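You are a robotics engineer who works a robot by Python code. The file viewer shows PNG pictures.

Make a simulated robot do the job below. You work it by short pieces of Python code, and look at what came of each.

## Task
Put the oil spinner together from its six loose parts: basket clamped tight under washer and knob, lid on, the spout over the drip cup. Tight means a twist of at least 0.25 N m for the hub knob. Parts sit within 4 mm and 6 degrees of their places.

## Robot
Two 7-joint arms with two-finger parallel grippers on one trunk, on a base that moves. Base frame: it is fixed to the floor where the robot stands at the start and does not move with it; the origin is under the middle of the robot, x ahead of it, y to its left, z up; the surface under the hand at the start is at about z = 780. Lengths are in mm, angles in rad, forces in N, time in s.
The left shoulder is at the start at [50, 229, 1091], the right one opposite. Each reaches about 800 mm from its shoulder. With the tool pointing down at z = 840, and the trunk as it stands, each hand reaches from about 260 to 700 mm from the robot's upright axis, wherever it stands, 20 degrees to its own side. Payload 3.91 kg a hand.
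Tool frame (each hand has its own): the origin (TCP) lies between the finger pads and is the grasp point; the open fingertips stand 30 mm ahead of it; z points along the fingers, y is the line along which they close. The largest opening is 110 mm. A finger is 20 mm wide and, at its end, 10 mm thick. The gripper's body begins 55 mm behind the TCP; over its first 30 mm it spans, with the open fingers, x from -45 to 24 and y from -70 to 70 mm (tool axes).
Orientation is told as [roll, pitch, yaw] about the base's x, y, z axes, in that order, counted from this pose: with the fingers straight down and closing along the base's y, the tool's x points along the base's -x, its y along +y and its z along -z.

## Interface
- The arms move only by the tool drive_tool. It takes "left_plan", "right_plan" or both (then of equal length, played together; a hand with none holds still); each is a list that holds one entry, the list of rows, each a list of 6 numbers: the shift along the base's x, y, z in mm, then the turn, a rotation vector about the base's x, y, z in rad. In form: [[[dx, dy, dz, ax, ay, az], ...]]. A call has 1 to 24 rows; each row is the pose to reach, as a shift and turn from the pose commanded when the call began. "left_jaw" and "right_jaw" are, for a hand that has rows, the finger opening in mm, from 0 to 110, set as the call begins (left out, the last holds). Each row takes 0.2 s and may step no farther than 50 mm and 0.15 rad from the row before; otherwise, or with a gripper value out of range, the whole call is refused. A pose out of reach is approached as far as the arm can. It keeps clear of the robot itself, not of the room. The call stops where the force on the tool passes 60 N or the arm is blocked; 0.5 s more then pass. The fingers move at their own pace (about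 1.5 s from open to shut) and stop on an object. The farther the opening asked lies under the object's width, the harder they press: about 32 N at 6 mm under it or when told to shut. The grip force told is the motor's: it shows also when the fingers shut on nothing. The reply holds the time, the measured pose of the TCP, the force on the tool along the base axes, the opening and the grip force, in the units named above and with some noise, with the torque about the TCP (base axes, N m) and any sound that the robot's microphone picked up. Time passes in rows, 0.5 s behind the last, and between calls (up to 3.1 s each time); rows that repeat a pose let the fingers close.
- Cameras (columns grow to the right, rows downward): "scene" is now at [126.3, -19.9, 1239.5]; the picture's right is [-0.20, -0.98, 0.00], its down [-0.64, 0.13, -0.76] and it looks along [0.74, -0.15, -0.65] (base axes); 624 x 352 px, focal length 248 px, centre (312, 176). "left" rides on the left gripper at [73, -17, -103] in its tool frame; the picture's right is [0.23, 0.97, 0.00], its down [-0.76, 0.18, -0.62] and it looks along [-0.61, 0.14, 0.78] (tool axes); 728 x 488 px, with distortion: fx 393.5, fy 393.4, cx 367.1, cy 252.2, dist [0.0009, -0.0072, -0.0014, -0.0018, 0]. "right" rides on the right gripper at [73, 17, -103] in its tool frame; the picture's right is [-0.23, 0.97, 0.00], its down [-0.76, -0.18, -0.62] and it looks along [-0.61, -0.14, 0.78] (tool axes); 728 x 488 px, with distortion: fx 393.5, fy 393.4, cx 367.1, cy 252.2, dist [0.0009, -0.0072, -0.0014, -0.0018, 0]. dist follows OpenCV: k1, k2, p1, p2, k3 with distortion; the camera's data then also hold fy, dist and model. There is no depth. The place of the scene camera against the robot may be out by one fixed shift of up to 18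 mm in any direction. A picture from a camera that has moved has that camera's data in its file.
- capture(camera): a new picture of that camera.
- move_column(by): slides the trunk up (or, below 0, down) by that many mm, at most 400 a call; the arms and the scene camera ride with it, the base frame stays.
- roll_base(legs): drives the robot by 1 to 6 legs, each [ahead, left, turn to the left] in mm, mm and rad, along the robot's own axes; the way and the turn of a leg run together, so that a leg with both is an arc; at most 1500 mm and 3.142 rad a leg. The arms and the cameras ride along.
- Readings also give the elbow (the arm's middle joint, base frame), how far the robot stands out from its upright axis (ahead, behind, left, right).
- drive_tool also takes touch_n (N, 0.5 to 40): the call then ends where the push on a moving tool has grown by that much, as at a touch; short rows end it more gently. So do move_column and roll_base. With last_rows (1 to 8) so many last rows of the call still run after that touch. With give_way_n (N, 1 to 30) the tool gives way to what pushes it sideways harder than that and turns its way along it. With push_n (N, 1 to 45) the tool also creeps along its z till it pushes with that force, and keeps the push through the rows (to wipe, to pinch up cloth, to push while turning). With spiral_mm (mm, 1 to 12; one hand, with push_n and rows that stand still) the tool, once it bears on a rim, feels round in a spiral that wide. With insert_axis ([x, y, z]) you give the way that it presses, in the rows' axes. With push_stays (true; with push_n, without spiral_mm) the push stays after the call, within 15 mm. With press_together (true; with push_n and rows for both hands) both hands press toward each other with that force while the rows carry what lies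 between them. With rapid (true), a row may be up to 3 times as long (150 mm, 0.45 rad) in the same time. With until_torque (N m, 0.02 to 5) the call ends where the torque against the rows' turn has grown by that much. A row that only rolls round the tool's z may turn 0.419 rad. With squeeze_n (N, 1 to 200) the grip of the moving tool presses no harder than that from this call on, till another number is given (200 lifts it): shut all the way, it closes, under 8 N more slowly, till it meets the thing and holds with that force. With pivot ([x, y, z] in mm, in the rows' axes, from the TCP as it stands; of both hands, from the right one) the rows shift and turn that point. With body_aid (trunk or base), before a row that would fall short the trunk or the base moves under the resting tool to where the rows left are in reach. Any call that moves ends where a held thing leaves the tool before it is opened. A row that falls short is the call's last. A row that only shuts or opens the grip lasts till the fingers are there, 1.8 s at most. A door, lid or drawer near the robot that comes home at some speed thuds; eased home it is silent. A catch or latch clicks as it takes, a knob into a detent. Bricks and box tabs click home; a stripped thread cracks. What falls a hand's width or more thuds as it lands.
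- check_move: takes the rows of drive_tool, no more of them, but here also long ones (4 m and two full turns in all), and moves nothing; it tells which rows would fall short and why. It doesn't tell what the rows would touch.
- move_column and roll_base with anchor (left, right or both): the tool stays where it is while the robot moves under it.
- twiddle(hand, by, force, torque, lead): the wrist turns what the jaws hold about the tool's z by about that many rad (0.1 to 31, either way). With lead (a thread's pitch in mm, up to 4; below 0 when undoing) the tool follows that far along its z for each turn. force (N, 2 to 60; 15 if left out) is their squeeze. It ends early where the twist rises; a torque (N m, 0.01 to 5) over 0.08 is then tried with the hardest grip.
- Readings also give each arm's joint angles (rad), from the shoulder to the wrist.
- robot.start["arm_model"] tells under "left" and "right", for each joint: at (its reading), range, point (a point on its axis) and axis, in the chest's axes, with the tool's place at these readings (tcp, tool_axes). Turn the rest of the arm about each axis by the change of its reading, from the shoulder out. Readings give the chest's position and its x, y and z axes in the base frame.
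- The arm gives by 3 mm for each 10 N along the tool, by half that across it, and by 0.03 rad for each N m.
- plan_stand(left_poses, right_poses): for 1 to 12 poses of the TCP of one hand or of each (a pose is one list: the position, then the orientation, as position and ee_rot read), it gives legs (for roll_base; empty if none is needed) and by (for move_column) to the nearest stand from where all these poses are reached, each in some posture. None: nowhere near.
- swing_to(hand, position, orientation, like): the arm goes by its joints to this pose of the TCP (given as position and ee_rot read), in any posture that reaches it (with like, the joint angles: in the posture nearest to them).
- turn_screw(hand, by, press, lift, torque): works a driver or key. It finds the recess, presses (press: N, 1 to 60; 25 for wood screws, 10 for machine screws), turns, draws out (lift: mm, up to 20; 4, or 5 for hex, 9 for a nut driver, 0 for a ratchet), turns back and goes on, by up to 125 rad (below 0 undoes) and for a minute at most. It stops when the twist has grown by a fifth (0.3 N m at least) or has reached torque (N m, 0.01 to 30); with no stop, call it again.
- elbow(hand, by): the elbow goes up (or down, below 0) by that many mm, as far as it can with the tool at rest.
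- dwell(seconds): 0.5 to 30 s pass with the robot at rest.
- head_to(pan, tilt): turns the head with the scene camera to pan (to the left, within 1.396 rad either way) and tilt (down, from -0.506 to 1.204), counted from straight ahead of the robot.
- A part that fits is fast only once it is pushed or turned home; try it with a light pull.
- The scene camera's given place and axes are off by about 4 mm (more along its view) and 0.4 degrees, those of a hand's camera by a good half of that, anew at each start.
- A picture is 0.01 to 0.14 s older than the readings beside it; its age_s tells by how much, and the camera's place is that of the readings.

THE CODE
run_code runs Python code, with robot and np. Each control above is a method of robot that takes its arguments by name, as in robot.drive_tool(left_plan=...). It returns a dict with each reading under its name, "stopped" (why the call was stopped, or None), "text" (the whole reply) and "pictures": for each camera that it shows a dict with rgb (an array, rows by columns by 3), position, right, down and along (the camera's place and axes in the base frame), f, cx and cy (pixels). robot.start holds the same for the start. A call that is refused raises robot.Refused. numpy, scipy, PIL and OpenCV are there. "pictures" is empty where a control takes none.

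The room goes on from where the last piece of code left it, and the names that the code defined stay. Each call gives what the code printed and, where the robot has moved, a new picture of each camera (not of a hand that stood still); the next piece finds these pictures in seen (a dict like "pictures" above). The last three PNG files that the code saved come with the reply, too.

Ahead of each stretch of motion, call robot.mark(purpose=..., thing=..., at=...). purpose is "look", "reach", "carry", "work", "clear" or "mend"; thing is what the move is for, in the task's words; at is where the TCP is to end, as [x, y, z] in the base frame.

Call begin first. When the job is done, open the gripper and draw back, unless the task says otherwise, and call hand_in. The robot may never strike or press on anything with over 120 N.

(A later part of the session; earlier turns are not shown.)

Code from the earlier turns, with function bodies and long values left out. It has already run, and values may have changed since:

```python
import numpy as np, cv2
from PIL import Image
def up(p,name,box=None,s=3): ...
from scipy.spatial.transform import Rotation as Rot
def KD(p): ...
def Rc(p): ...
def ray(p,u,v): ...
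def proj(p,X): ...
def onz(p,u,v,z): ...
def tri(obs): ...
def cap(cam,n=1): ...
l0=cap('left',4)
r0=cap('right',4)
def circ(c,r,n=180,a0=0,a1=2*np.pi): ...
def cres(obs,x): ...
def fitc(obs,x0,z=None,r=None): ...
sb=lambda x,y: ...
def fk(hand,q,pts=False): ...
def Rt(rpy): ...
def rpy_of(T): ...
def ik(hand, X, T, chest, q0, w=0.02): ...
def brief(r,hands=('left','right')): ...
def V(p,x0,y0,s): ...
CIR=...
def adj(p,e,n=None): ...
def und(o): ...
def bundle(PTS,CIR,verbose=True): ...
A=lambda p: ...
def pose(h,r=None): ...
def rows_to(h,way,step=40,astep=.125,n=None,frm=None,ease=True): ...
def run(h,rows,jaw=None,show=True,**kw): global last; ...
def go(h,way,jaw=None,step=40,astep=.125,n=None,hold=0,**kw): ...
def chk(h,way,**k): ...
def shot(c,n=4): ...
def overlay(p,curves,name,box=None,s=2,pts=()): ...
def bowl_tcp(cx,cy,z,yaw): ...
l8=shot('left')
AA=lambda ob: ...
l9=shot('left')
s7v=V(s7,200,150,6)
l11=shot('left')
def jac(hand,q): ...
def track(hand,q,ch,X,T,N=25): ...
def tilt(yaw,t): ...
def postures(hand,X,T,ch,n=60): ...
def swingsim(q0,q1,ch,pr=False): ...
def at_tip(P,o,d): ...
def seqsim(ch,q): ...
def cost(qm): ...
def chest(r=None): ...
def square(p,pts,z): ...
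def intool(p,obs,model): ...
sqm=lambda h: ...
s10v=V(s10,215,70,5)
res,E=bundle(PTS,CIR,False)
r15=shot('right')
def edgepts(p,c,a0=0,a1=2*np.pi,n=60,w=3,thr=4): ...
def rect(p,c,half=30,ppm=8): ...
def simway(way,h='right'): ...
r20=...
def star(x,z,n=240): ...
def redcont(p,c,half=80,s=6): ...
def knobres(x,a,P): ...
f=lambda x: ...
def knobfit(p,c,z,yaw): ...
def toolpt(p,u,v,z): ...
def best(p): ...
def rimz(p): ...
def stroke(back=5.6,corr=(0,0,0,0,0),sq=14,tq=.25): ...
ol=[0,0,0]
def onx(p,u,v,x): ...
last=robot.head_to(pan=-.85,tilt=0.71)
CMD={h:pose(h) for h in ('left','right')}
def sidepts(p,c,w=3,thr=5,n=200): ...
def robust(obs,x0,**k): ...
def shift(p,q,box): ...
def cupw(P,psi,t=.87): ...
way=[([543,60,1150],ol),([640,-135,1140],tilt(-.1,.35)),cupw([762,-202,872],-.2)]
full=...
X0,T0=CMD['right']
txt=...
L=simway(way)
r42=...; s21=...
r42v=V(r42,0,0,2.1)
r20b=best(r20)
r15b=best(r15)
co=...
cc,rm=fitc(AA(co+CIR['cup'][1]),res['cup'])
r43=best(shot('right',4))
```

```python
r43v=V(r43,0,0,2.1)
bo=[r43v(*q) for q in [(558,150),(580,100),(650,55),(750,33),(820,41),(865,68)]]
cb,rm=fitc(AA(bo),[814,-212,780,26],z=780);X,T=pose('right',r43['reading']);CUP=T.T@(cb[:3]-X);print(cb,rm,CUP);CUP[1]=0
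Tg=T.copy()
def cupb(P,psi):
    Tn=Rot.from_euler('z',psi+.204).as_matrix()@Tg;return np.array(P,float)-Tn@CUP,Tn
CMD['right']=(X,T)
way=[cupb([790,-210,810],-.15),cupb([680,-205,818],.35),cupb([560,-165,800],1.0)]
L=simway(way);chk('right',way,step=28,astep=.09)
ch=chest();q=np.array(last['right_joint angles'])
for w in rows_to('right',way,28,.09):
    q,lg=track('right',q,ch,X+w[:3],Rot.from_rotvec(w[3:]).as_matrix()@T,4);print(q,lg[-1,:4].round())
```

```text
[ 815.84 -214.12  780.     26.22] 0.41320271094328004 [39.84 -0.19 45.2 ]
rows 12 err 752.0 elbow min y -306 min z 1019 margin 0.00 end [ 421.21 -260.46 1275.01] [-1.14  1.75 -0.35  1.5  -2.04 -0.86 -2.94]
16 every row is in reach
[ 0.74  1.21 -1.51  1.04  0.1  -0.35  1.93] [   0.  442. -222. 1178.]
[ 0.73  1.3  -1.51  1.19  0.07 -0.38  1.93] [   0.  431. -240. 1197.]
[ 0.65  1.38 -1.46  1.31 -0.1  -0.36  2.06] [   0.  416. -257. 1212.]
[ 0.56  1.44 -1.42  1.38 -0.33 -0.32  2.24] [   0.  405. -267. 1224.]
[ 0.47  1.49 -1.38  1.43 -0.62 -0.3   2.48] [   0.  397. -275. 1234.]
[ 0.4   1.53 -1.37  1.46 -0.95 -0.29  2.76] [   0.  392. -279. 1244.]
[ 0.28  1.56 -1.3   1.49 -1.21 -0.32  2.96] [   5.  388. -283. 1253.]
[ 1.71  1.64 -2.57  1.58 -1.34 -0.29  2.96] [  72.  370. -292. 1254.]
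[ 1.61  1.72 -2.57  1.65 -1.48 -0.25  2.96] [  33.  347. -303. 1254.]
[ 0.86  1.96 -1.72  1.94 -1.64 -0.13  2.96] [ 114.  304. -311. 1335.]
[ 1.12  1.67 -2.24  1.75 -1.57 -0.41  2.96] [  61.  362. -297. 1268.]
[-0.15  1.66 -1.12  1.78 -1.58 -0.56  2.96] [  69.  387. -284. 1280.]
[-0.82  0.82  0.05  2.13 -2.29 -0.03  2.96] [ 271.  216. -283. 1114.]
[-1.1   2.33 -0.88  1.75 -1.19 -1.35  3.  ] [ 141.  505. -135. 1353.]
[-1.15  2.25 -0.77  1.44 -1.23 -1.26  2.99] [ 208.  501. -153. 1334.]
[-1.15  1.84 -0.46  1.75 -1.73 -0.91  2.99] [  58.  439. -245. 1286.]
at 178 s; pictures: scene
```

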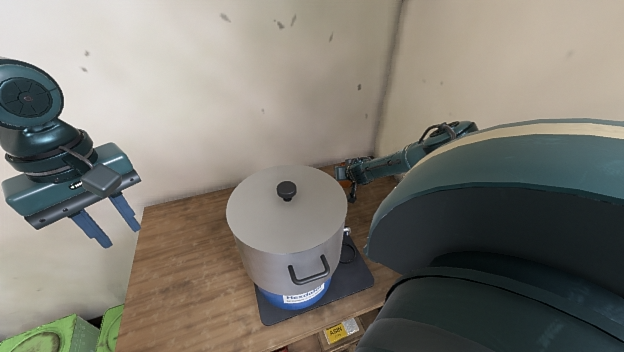

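```python
def evalway(way,pr=False):
    q=np.array(last['right_joint angles']);ch=chest();X,T=CMD['right'];mx=0;L=[]
    for w in rows_to('right',way,28,.09):
        q2,lg=track('right',q,ch,X+w[:3],Rot.from_rotvec(w[3:]).as_matrix()@T,2);mx=max(mx,np.abs(q2-q).max());q=q2;L.append(lg)
        if pr:print(q,lg[-1,:4].round())
        if lg[:,0].max()>3:return None
    L=np.vstack(L);return L[:,4].min(),mx,L[:,2].min(),q
out=[]
for psi in (.8,1.0):
  for x in (640,690,740):
    for y in (-230,-190,-150):
      for p_ in (-.2,.1,.4,.7):
        way=[cupb([795,-209,812],-.2+.12*(p_+.2)),cupb([x,y,825],p_),cupb([555,-160,800],psi)]
        e=evalway(way)
        if e:out.append((psi,x,y,p_)+e)
for o in sorted(out,key=lambda o:o[5]-min(o[4],.35))[:10]:print(o[:4],'margin %.2f maxstep %.2f elbow y %.0f'%o[4:7],o[7])
```

```text
(1.0, 740, -150, 0.7) margin 0.13 maxstep 0.35 elbow y -309 [-1.02  0.97  0.43  1.53 -0.68  0.65  1.36]
(0.8, 740, -150, 0.7) margin 0.06 maxstep 0.34 elbow y -311 [-1.09  0.93  0.44  1.65 -0.68  0.43  1.47]
(1.0, 740, -190, 0.7) margin 0.15 maxstep 0.43 elbow y -307 [-1.    0.95  0.44  1.53 -0.74  0.67  1.4 ]
(0.8, 690, -190, 0.7) margin 0.23 maxstep 0.55 elbow y -288 [-0.93  0.72  0.55  1.65 -1.15  0.62  1.76]
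(0.8, 740, -190, 0.7) margin 0.08 maxstep 0.42 elbow y -309 [-1.07  0.91  0.45  1.65 -0.73  0.44  1.5 ]
(1.0, 740, -230, 0.7) margin 0.16 maxstep 0.52 elbow y -306 [-0.99  0.94  0.44  1.53 -0.76  0.67  1.41]
(0.8, 740, -230, 0.7) margin 0.08 maxstep 0.50 elbow y -308 [-1.07  0.91  0.45  1.65 -0.74  0.44  1.51]
(0.8, 690, -150, 0.7) margin 0.22 maxstep 0.66 elbow y -291 [-0.93  0.73  0.54  1.65 -1.13  0.61  1.75]
(0.8, 740, -150, 0.4) margin 0.23 maxstep 0.68 elbow y -291 [-0.92  0.72  0.55  1.65 -1.16  0.62  1.76]
(1.0, 690, -190, 0.7) margin 0.19 maxstep 0.65 elbow y -284 [-0.85  0.76  0.55  1.53 -1.1   0.84  1.59]
at 178 s; pictures: none, as the robot has not moved
```

```python
way=[cupb([797,-208,814],-.09),cupb([740,-170,832],.7),cupb([558,-163,801],1.0)]
e=evalway(way,True);chk('right',way,step=28,astep=.09)
robot.mark(purpose='carry',thing='drip cup',at=cupb([539,-80.5,785],1.0)[0].tolist())
if e:
    go('right',way,step=28,astep=.09)
    r44=best(shot('right',6)); s22=shot('scene',6);print(r44['reading']['right_position']); up(r44,'a.png',(230,0,650,320),3.6)
```

```text
[ 0.74  1.21 -1.51  1.03  0.09 -0.33  1.92] [   0.  442. -222. 1178.]
[ 0.74  1.3  -1.51  1.16  0.06 -0.32  1.91] [   0.  432. -240. 1197.]
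[ 0.7   1.35 -1.47  1.21 -0.05 -0.26  1.96] [   0.  424. -249. 1206.]
[ 0.63  1.37 -1.4   1.24 -0.2  -0.2   2.04] [   0.  417. -256. 1210.]
[ 0.51  1.39 -1.26  1.24 -0.4  -0.12  2.15] [   0.  410. -261. 1210.]
[ 0.25  1.38 -0.95  1.24 -0.64 -0.03  2.28] [   0.  400. -267. 1204.]
[-0.02  1.34 -0.58  1.22 -0.74  0.09  2.22] [   0.  386. -271. 1190.]
[-0.13  1.29 -0.4   1.2  -0.73  0.2   2.09] [   0.  377. -273. 1179.]
[-0.18  1.26 -0.29  1.18 -0.72  0.3   1.97] [   0.  371. -273. 1171.]
[-0.21  1.24 -0.22  1.16 -0.71  0.4   1.87] [   0.  367. -273. 1166.]
[-0.24  1.22 -0.17  1.15 -0.7   0.5   1.78] [   0.  363. -274. 1163.]
[-0.33  1.22 -0.08  1.17 -0.67  0.57  1.69] [   0.  354. -279. 1164.]
[-0.49  1.21  0.04  1.23 -0.62  0.6   1.6 ] [   0.  339. -287. 1168.]
[-0.64  1.19  0.15  1.29 -0.6   0.61  1.53] [   0.  323. -294. 1171.]
[-0.77  1.15  0.25  1.35 -0.6   0.62  1.48] [   0.  305. -300. 1172.]
[-0.87  1.11  0.32  1.41 -0.62  0.63  1.44] [   0.  286. -305. 1172.]
[-0.95  1.06  0.38  1.46 -0.63  0.64  1.4 ] [   0.  267. -308. 1172.]
[-1.    1.02  0.41  1.5  -0.64  0.65  1.36] [   0.  251. -309. 1172.]
[-1.03  0.99  0.42  1.52 -0.65  0.65  1.34] [   0.  242. -310. 1172.]
19 every row is in reach
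stopped: None | t 182.4 | base [73.5, 160.6, 0.5] chest [75.8, 160.9, 1272.3]
  right [552.7, -168.7, 859.1] [-0.008, -0.868, 1.008] F [-0.1, 1.5, -1.5] M [-0.01, -0.01, -0.02] w 55.8 gf 12.6 
     q [-1.052, 1.023, 0.401, 1.525, -0.579, 0.62, 1.292] elb [249.2, -312.4, 1179.6]
  extra: ["right joints allow a turn about the tool's z of: [1.92, -4.538]"]
  cmd [ 553.08 -170.66  860.56] [0.0, -0.874, 1.0]
[552.940932634162, -168.6532645508971, 859.0806567689439]
at 182 s; pictures: scene, right, a.png
```

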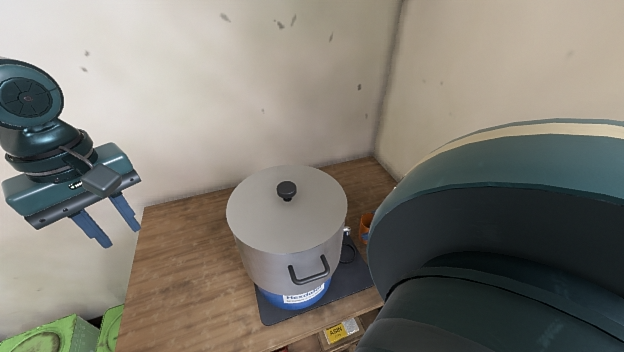

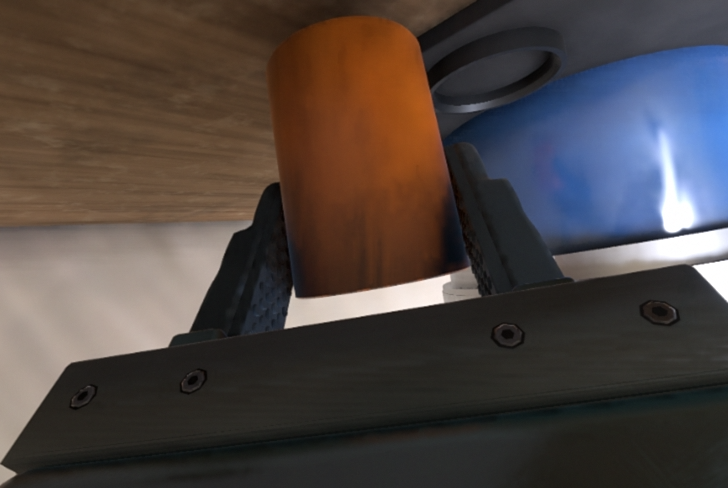

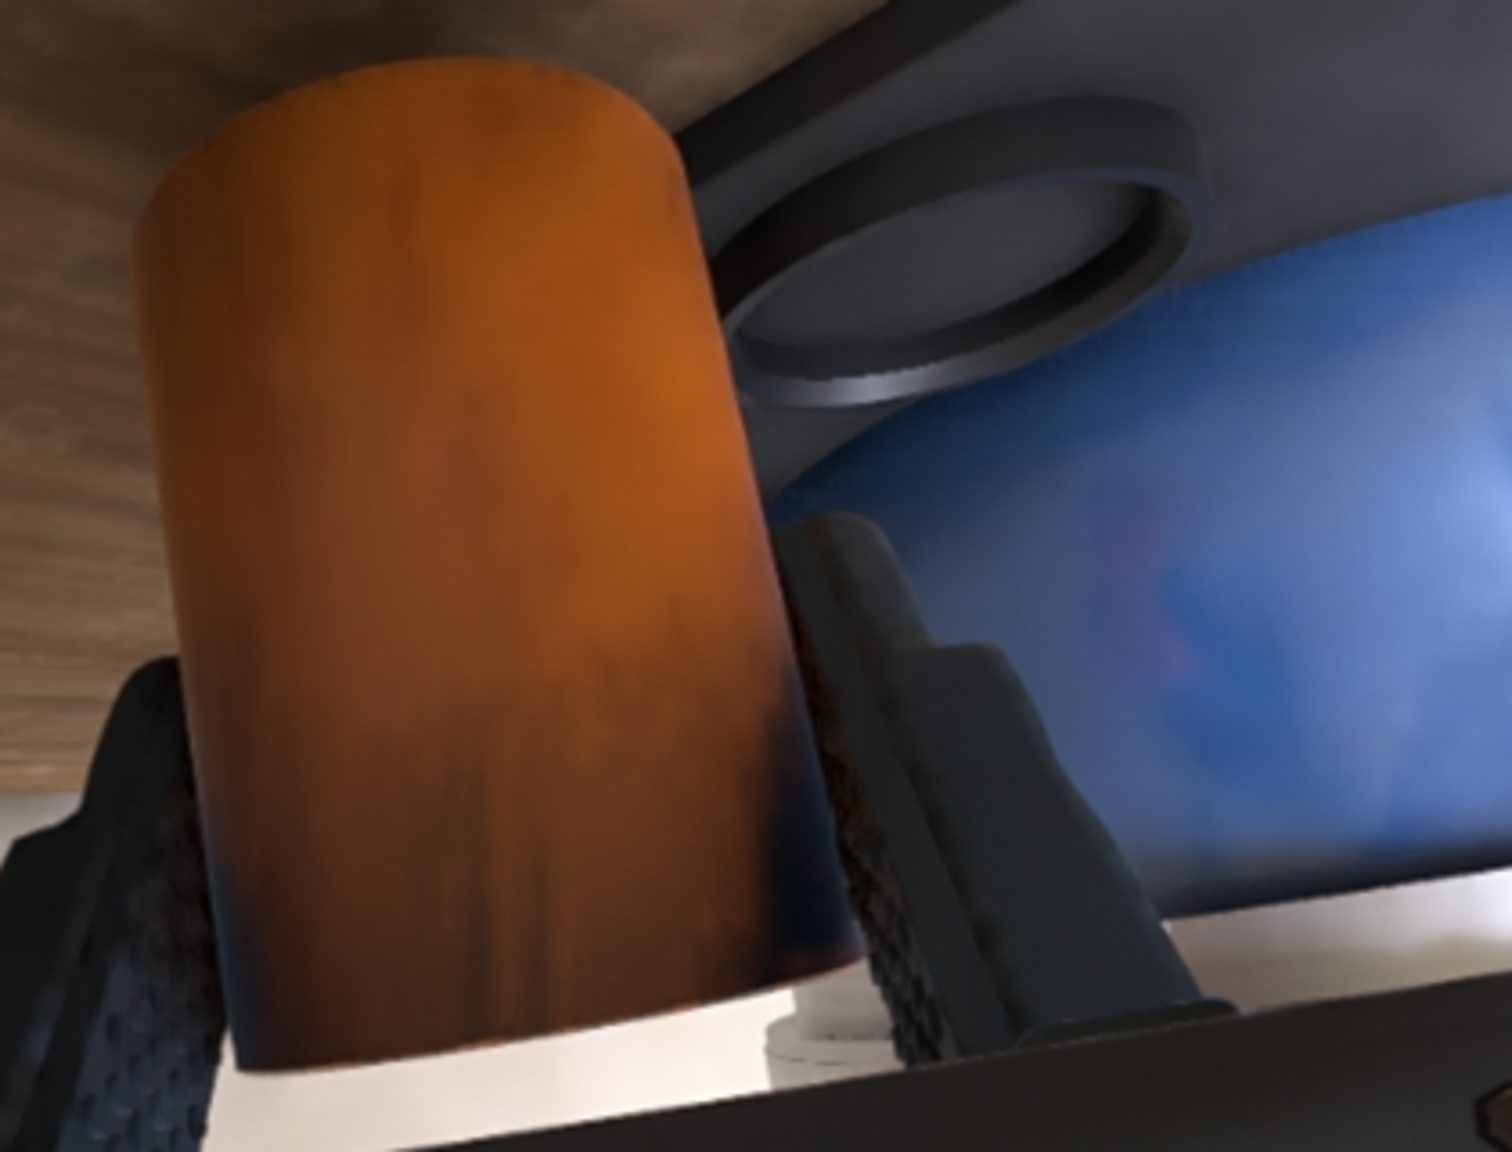

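```python
r44v=V(r44,230,0,3.6)
rt=[r44v(*q) for q in [(725,318),(800,258),(900,207),(1000,178),(1100,167),(1180,177),(1212,212),(1180,272),(1100,327),(1000,371),(900,397),(820,407),(760,400)]]
rb=[r44v(*q) for q in [(715,255),(800,183),(900,138),(1000,107),(1100,96),(1170,106),(1195,130)]]
rg_,rm=fitc(AA(rt),[539,-80,793,32]+[],r=32);print('r32',rg_,rm)
for z in (791,793,795):print(fitc(AA(rt),[539,-80,z,32],z=z))
ee=list(rt)
for p in (l8,l9,l11,r0,l0):
    f_,n_=sidepts(p,[539.2,-80.3,793,32],w=2.5,thr=3,n=40);ee+=f_
rg_,n=robust(ee,[539,-80,793,32]);print('joint',rg_,n)
print('ring foot',fitc(AA(rb),[539,-80,785,32],r=rg_[3]))
X,T=pose('right',r44['reading'])
bo=[r44v(*q) for q in [(131,255),(165,175),(280,97),(460,56),(590,72),(665,120)]]
print('cup pred',X+T@CUP,'seen',fitc(AA(bo),[558,-163,800,26],z=(X+T@CUP)[2]))
o,d=ray(A(r44),*r44v(1340,888)[1:]);q_=o[:2]-[539,68.3];a_=d[:2]@d[:2];b_=q_@d[:2];print('foot',o+d*(-b_-np.sqrt(b_*b_-a_*(q_@q_-105**2)))/a_)
print('tilt vs grasp',Rot.from_matrix(T@Tg.T).as_matrix()[:,2].round(4).tolist())
overlay(A(r44),[circ(rg_,rg_[3],60)],'a.png',(230,0,650,320),3,pts=[[537.5,-80,z] for z in (870,875,880,885)])
```

```text
r32 [538.8  -76.68 793.76  32.  ] 0.48381027376441255
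(array([541.22, -69.82, 791.  ,  33.17]), 0.4838246473659975)
(array([539.47, -74.79, 793.  ,  32.32]), 0.4838242940234419)
(array([537.72, -79.77, 795.  ,  31.47]), 0.4838273551527026)
joint [538.08 -79.59 794.86  31.58] 66
ring foot (array([537.36, -81.15, 787.92,  31.58]), 0.34458385874987757)
cup pred [ 557.91 -161.45  799.47] seen (array([ 558.02, -160.88,  799.47,   26.53]), 0.3658518259500866)
foot [514.21 -33.73 879.44]
tilt vs grasp [-0.0011, 0.0078, 1.0]
at 182 s; pictures: a.png
```

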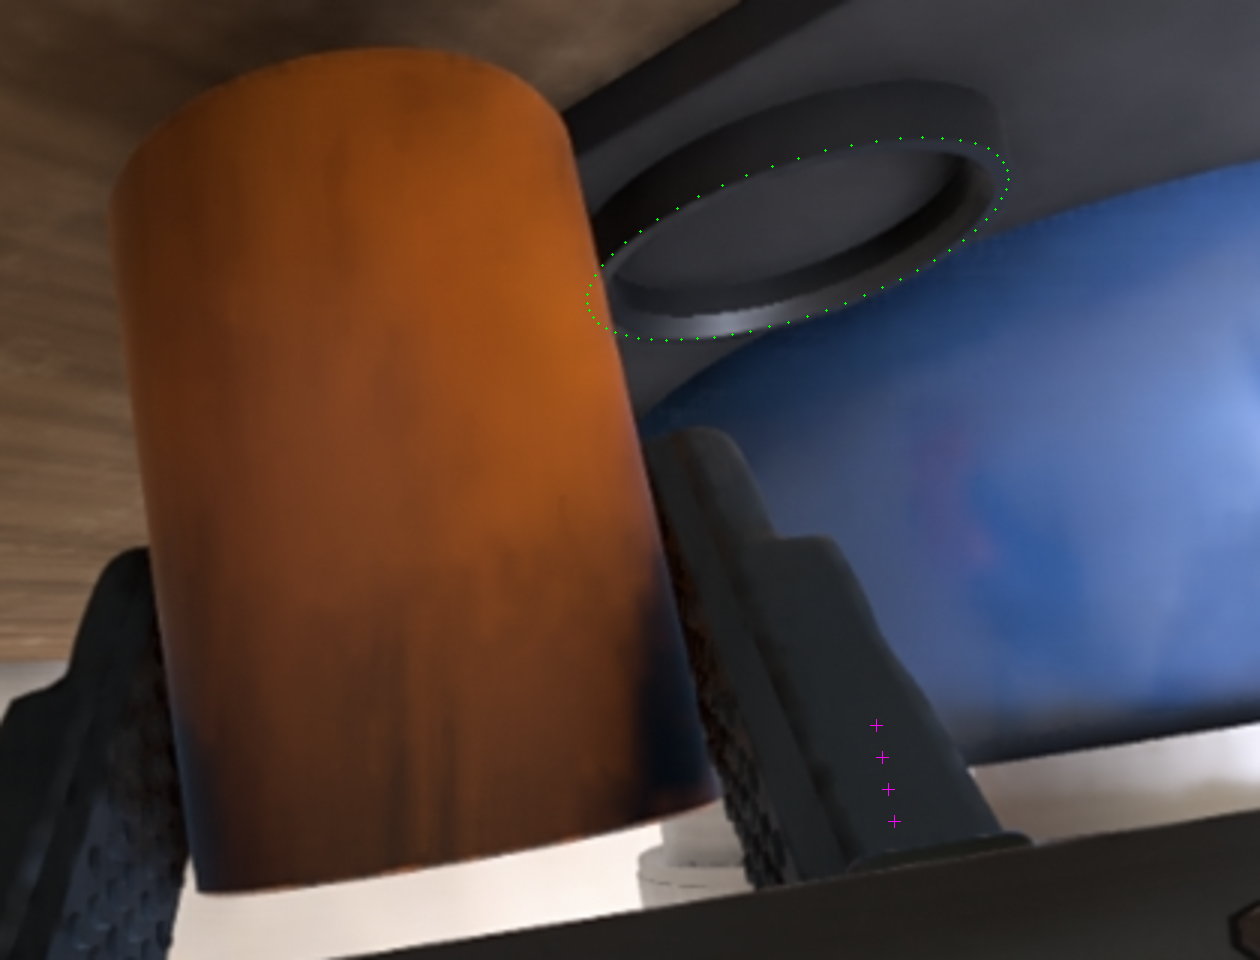

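```python
CMD['right']=(X,T)
go('right',[cupb([540,-122,799.5],1.0)],n=6,touch_n=3)
r45=best(shot('right',4));X,T=pose('right',r45['reading']);print('cup',X+T@CUP)
overlay(A(r45),[circ(rg_,rg_[3],60)],'a.png',(230,0,650,320),3,pts=[[537.5,-80,z] for z in (875,880,885)])
```

```text
stopped: None | t 184.5 | base [73.5, 160.6, 0.5] chest [75.8, 160.9, 1272.3]
  right [535.1, -130.1, 859.6] [0.007, -0.877, 0.993] F [0.2, 0.2, -1.0] M [0.01, 0.06, 0.01] w 55.8 gf 12.7 
     q [-1.096, 1.016, 0.379, 1.67, -0.595, 0.49, 1.323] elb [243.0, -309.7, 1184.4]
  extra: ["right joints allow a turn about the tool's z of: [1.745, -4.712]"]
  cmd [ 535.08 -129.66  859.06] [-0.0, -0.874, 1.0]
cup [ 540.44 -122.37  800.29]
at 185 s; pictures: scene, right, a.png
```

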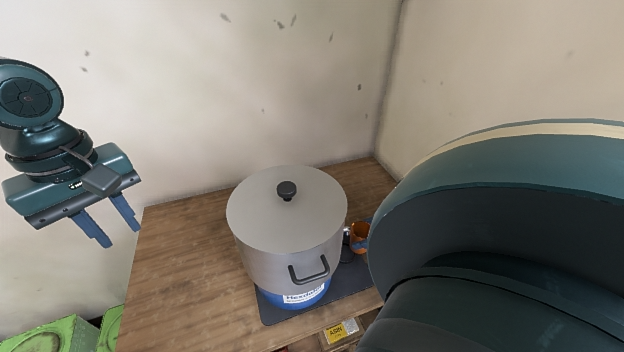

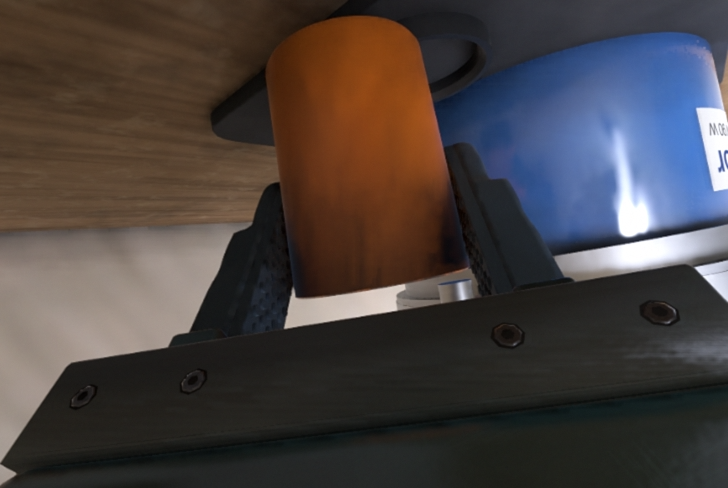

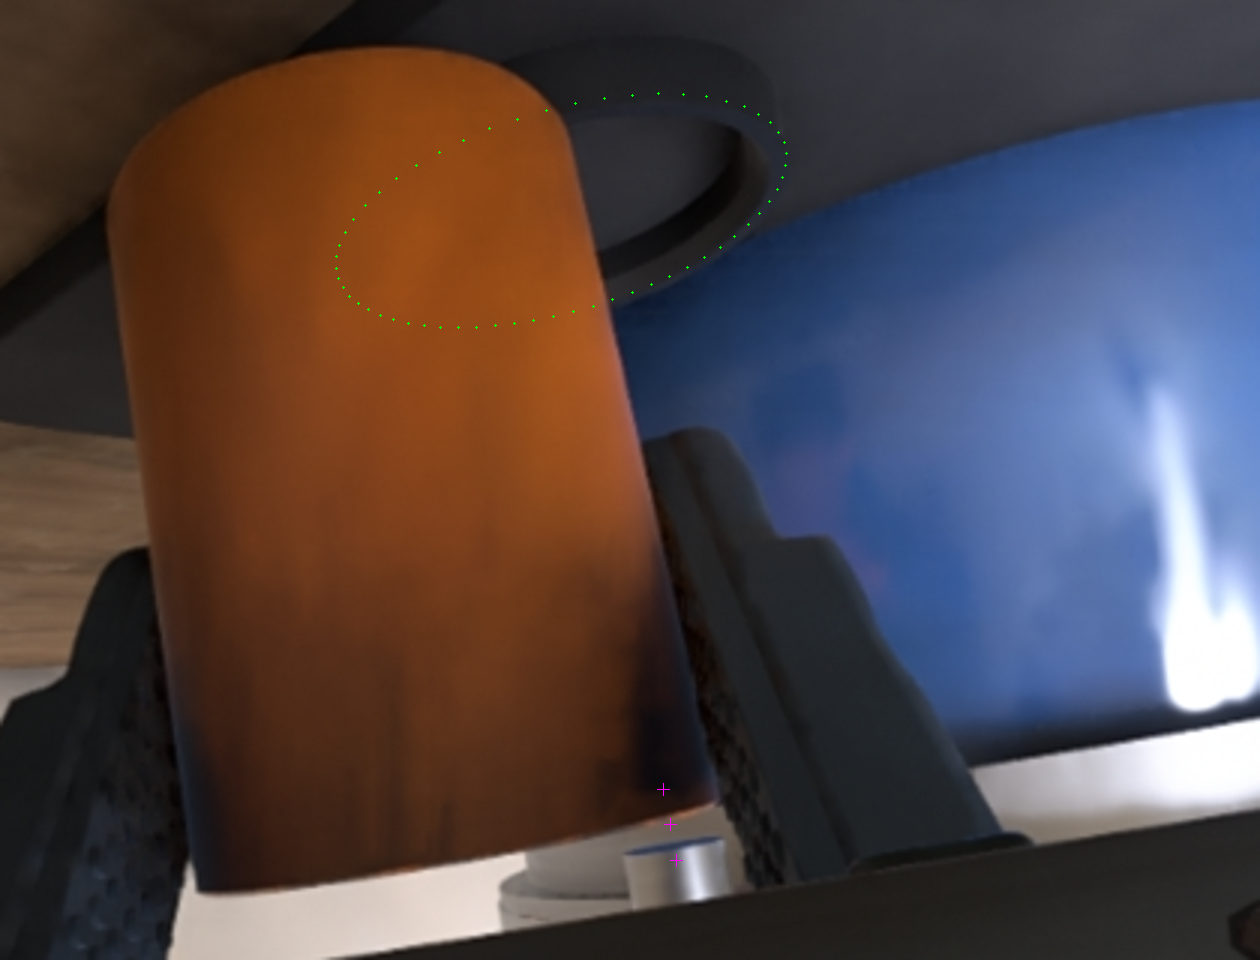

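```python
go('right',[cupb([538.4,-79.8,799.5],1.0)],n=6,touch_n=3)
r46=best(shot('right',4));X,T=pose('right',r46['reading']);c_=X+T@CUP;print('cup',c_)
if not last['stopped']:
    d=np.clip((np.array([538.5,-79.9])-c_[:2])*.6,-1.5,1.5)
    run('right',[[d[0],d[1],z,0,0,0] for z in np.arange(-2,-17,-2.)],touch_n=4)
    r47=best(shot('right',4));X,T=pose('right',r47['reading']);print('cup',X+T@CUP)
    overlay(A(r47),[],'a.png',(200,0,560,320),3.4)
```

```text
stopped: None | t 186.7 | base [73.5, 160.6, 0.5] chest [75.8, 160.9, 1272.3]
  right [533.6, -86.7, 859.5] [0.007, -0.875, 0.998] F [-0.2, -0.2, -0.7] M [-0.01, 0.03, -0.01] w 55.8 gf 12.3 
     q [-1.061, 1.07, 0.284, 1.772, -0.602, 0.34, 1.37] elb [259.6, -311.0, 1187.1]
  extra: ["right joints allow a turn about the tool's z of: [2.094, -4.887]"]
  cmd [533.48 -87.46 859.06] [-0.0, -0.874, 1.0]
cup [538.17 -79.11 800.01]
stopped: stopped in row 8 (right hand): the force on the tool changed by as much as was asked; the commanded pose now lies on the row's line, as far along as the tool got | t 188.9 | base [73.5, 160.6, 0.5] chest [75.7, 161.0, 1272.3]
  right [535.2, -87.8, 847.3] [0.008, -0.877, 0.995] F [-1.2, -0.4, 0.5] M [0.03, 0.04, -0.03] w 55.8 gf 12.3 
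     q [-0.991, 1.056, 0.22, 1.73, -0.604, 0.353, 1.347] elb [262.1, -307.7, 1176.7]
  extra: ["right joints allow a turn about the tool's z of: [2.967, -4.712]", "stopped in row 8 (right hand): the force on the tool changed by as much as was asked; the commanded pose now lies on the row's line, as far along as the tool got"]
  cmd [535.2 -87.8 847.3] [0.008, -0.877, 0.995]
cup [539.62 -79.66 787.5 ]
at 189 s; pictures: scene, right, a.png
```

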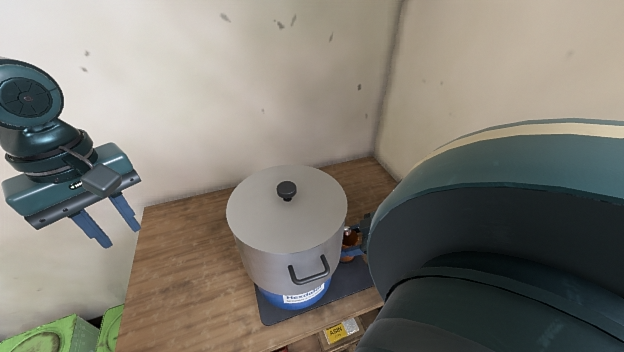

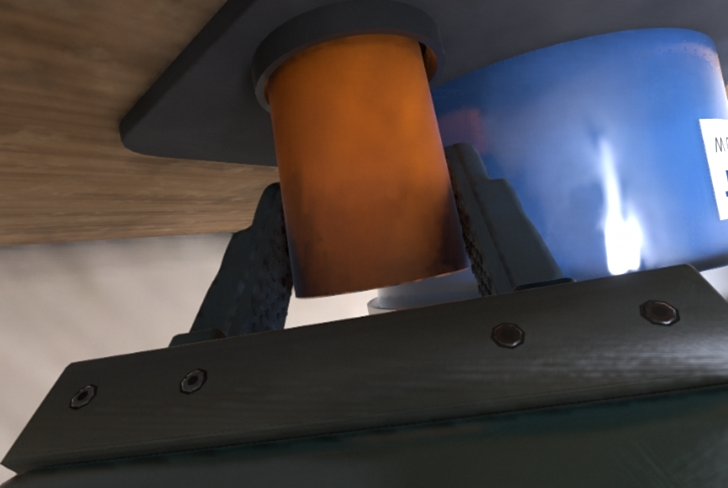

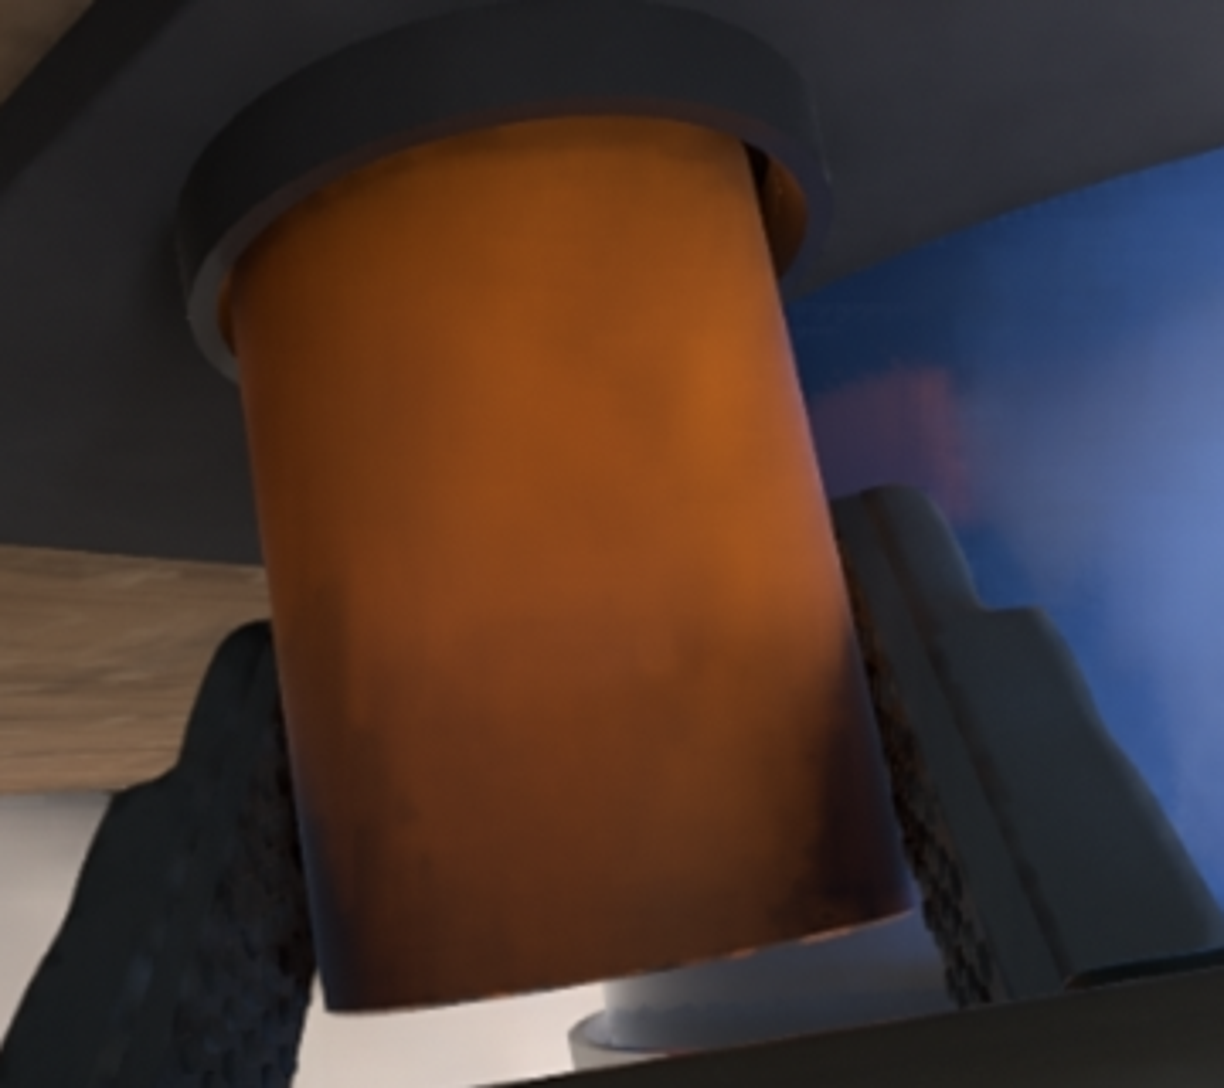

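```python
CMD['right']=pose('right',r47['reading'])
way=[([503,-140,866],tilt(.995,.877)),([505,-195,925],tilt(1.0,.86)),([530,-215,1035],tilt(1.15,.85))]
e=evalway(way);print(e);chk('right',way,step=30)
if e and e[2]>-335:
    robot.mark(purpose='clear',thing='drip cup',at=[530,-215,1035])
    run('right',np.zeros((1,6)),jaw=69,show=False)
    rows=rows_to('right',way,step=30)
    run('right',rows[:4],show=False); r48=best(shot('right',4))
    R4=Rot.from_rotvec(rows[3,3:])
    run('right',[np.r_[w[:3]-rows[3,:3],(Rot.from_rotvec(w[3:])*R4.inv()).as_rotvec()] for w in rows[4:]])
    r49=best(shot('right',6)); s23=shot('scene',8)
    Image.fromarray(r48['rgb'][:340,200:728][::-1,::-1]).resize((1320,850),Image.BICUBIC).save('a.png')
    Image.fromarray(r49['rgb'][:360,100:728][::-1,::-1]).resize((1570,900),Image.BICUBIC).save('b.png')
    up(s23,'c.png',(200,130,400,330),5)
```

```text
(np.float64(0.0012954861308123178), np.float64(0.28958642399596424), np.float64(-313.4981653437362), array([-1.15,  0.77,  1.17,  1.74, -1.06,  1.28,  1.78]))
11 every row is in reach
stopped: None | t 192.8 | base [73.5, 160.6, 0.5] chest [75.9, 161.3, 1273.6]
  right [529.2, -216.2, 1034.2] [-0.002, -0.85, 1.153] F [-0.1, 0.0, 0.7] M [0.01, 0.0, 0.01] w 68.7 gf 0.1 
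     q [-0.97, 0.709, 1.176, 1.738, -1.192, 1.412, 1.84] elb [175.2, -289.3, 1140.8]
  extra: ["right joints allow a turn about the tool's z of: [1.222, -4.887]"]
  cmd [ 530. -215. 1035.] [-0.0, -0.85, 1.15]
at 193 s; pictures: scene, right, a.png, b.png, c.png
```

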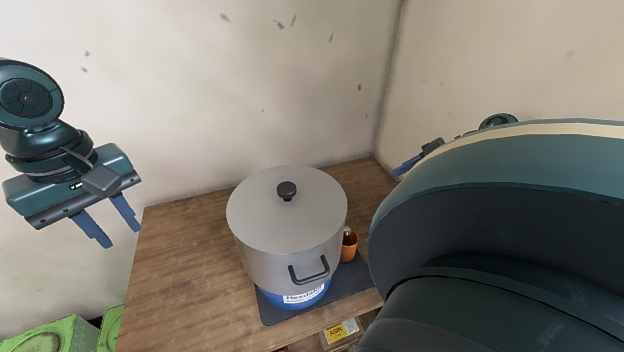

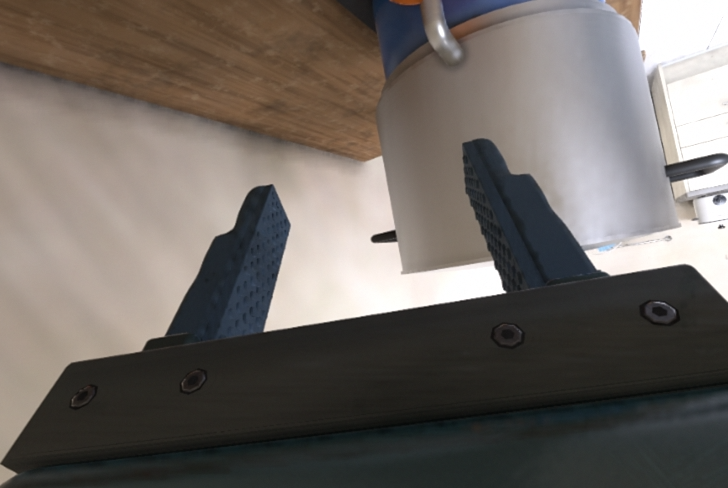

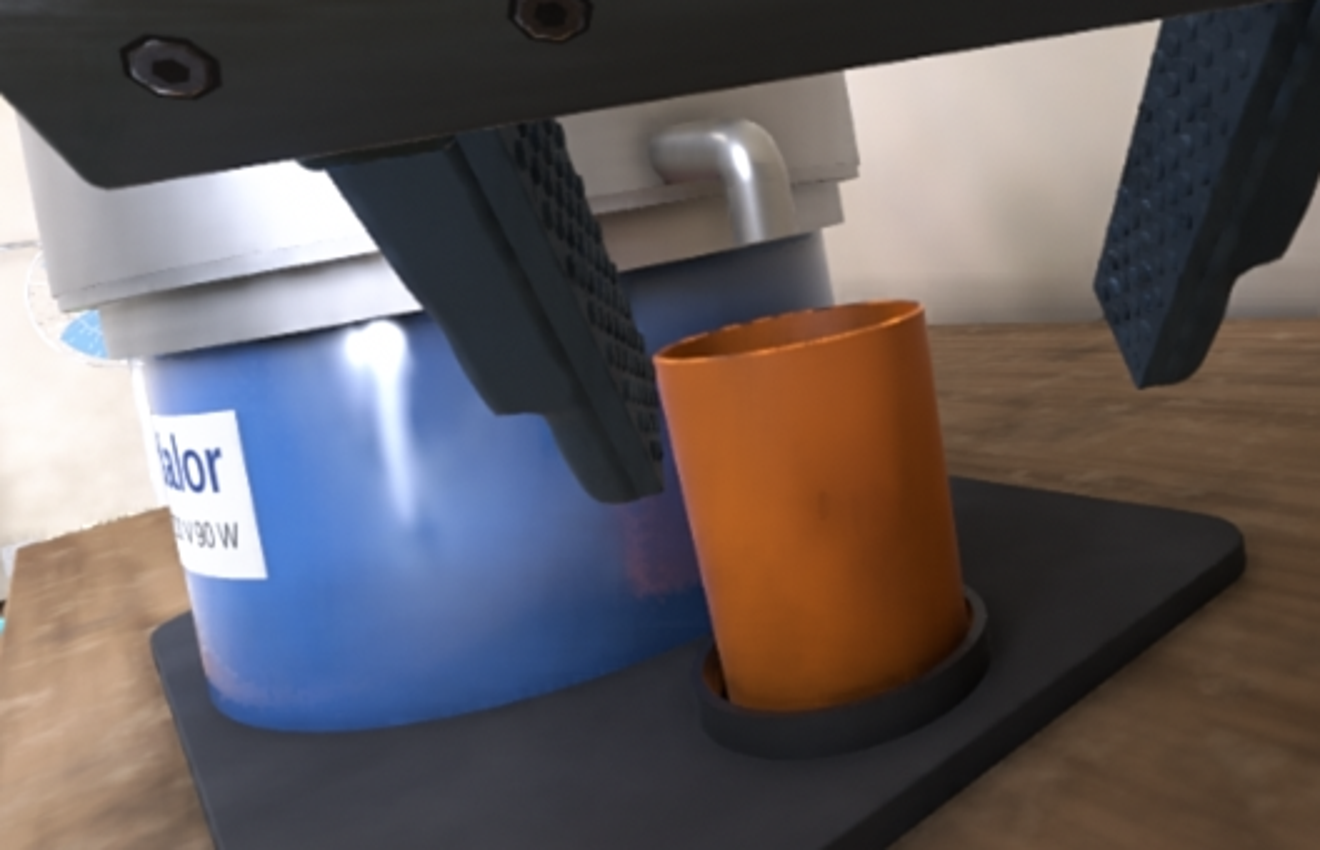

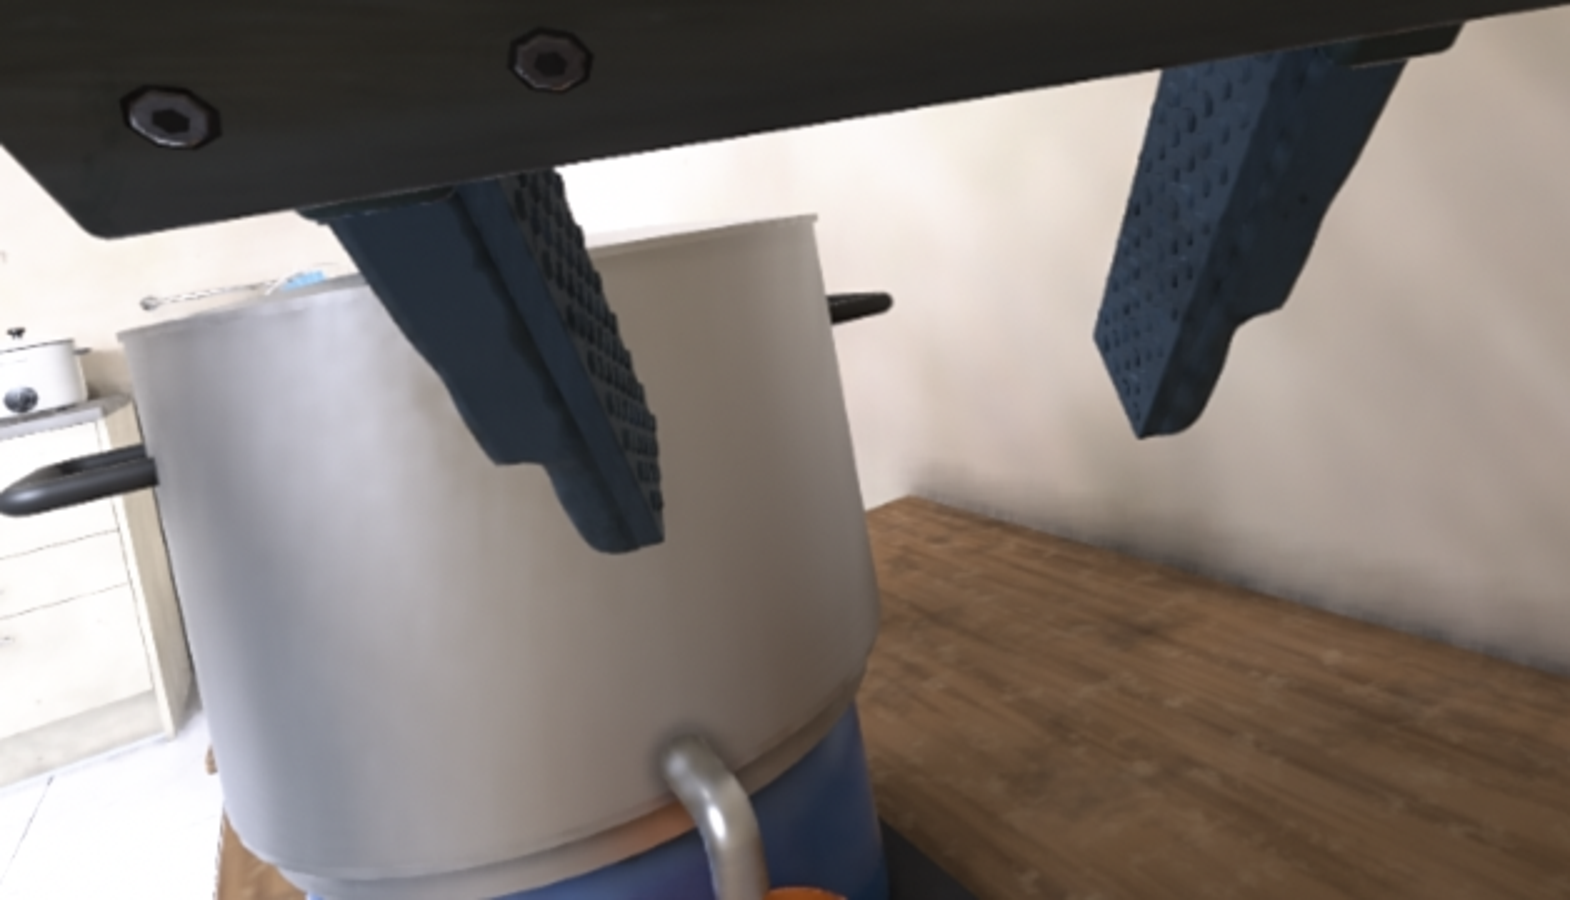

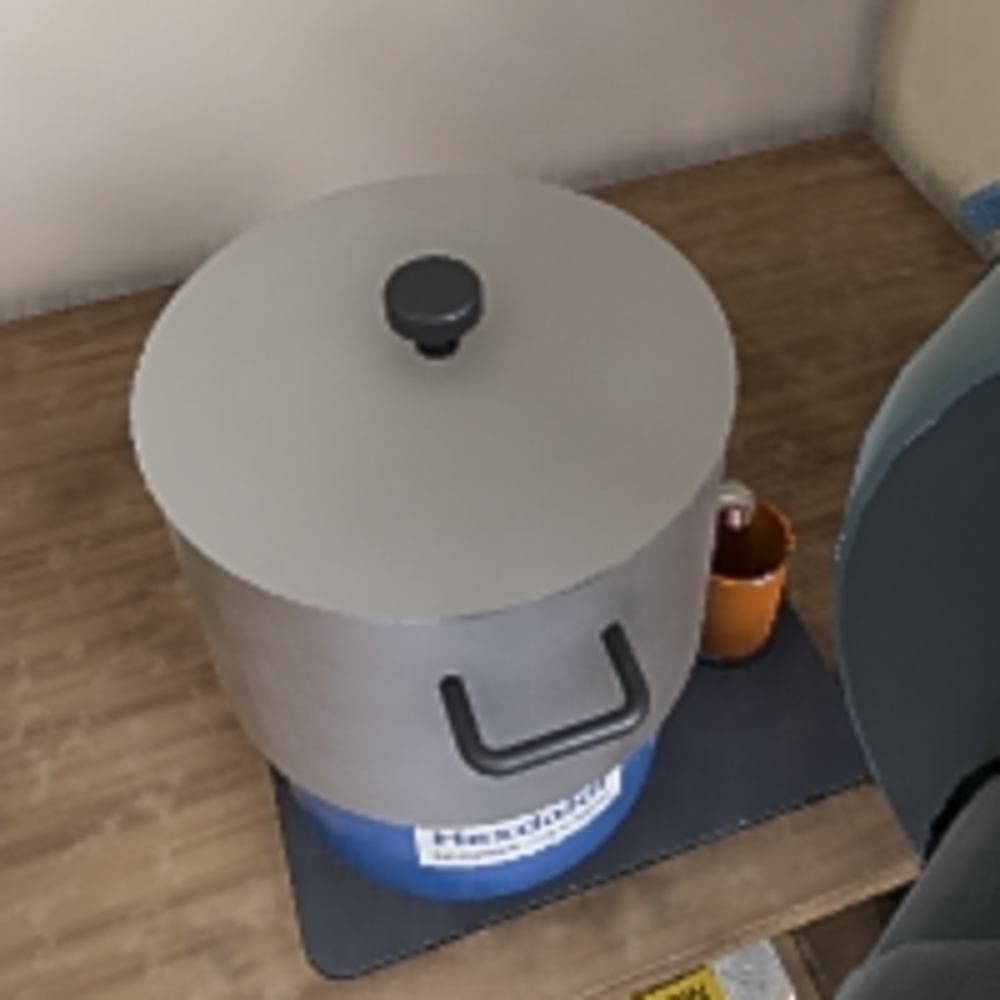

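```python
f48=lambda x,y:(r48,728-x/2.5-.5,340-y/2.5-.5)
tipS,e=tri(AA([f48(766,239),(r45,230+675/3-.5,846/3-.5),s7v(903,632),s10v(733,912)]));print('spout tip',tipS,e)
cupc,_=fitc(AA([f48(*q) for q in [(655,358),(700,332),(790,312),(870,301),(922,305),(880,328),(790,349),(700,362)]]),[539,-80,861,28.3],r=28.3);print('cup top',cupc)
ang=lambda P:np.degrees(np.arctan2(P[1]-68.4,P[0]-538.2));print('spout',ang(tipS),'ring',ang(rg_),'cup-ring',np.linalg.norm(cupc[:2]-rg_[:2]),'spout-cup',np.linalg.norm(tipS[:2]-cupc[:2]))
Image.fromarray(np.hstack([r49['rgb'][200:260,630:700][::-1,::-1],r49['rgb'][240:300,385:455][::-1,::-1]])).resize((1400,600),Image.BICUBIC).save('a.png')
```

```text
spout tip [536.54 -81.77 882.92] [0.19900060944254364, 0.17858277635650824, 3.0259476950635023, 3.1907901287645446]
cup top [536.34 -84.93 863.42  28.3 ]
spout -90.63290666263865 ring -90.04833586307832 cup-ring 5.616315156845898 spout-cup 3.167580487037813
at 193 s; pictures: a.png
```

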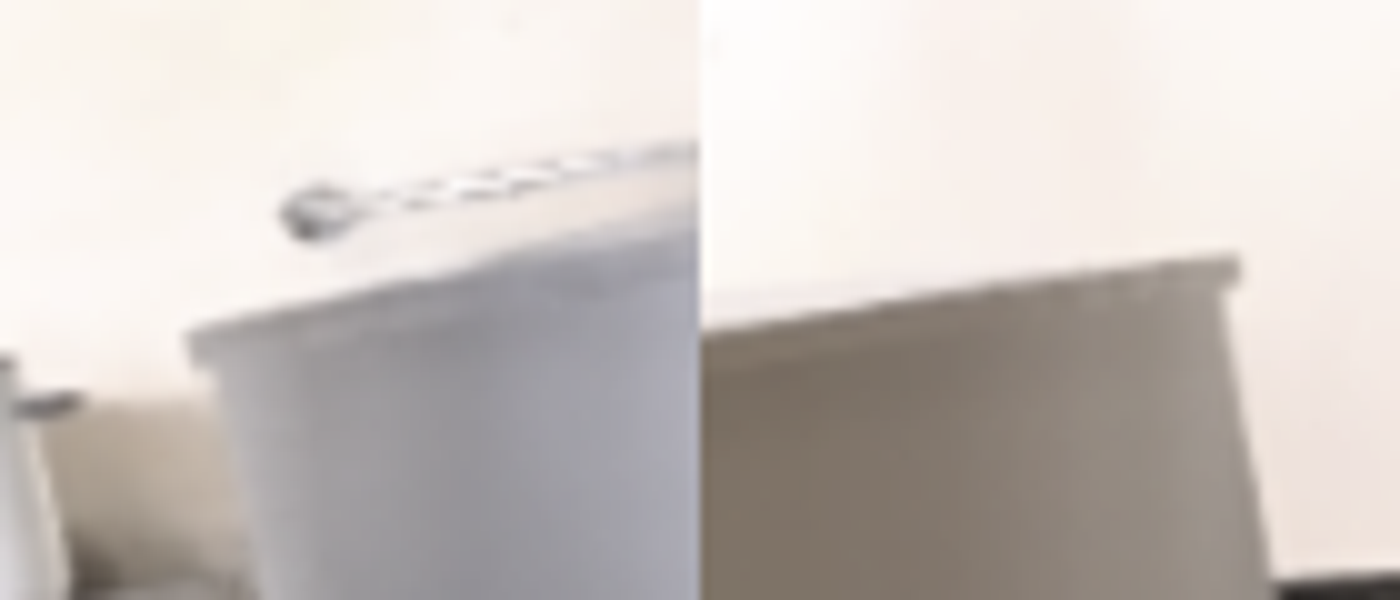

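```python
s23v=V(s23,200,130,5); s21v=V(s21,200,130,5)
cup48=[f48(*q) for q in [(653,359),(700,331),(790,311),(870,300),(924,305),(880,329),(790,351),(700,363)]]
cups=[s23v(*q) for q in [(765,502),(785,517),(794,542),(783,565),(755,578),(728,579)]]
c2,rm=fitc(AA(cup48+cups),[539,-80,861,29]);print('cup top',c2,rm)
ring48=[f48(*q) for q in [(693,680),(715,712),(790,728),(880,706),(950,672),(988,622),(975,594)]]
rings=[s21v(*q) for q in [(735,567),(768,586),(781,620),(765,655),(730,667),(700,660)]]
g2,rm=fitc(AA(ring48+rings+rt),[539,-80,795,31.6]);print('ring',g2,rm,'offset',c2[:2]-g2[:2])
overlay(A(r48),[circ([538.5,-79.8,861.5],29,60),circ([538.5,-79.8,795],31.6,60),circ([538.5,-79.8,795],26.6,60)],'a.png',(310,20,470,310),4)
overlay(A(s23),[circ([538.5,-79.8,861.5],29,40),circ([538.5,-79.8,795],31.6,40)],'b.png',(325,215,375,275),14)
```

```text
cup top [537.35 -83.72 863.12  28.88] 0.886483559537332
ring [537.06 -82.01 795.79  31.49] 0.9177820712856293 offset [ 0.28 -1.72]
at 193 s; pictures: a.png, b.png
```

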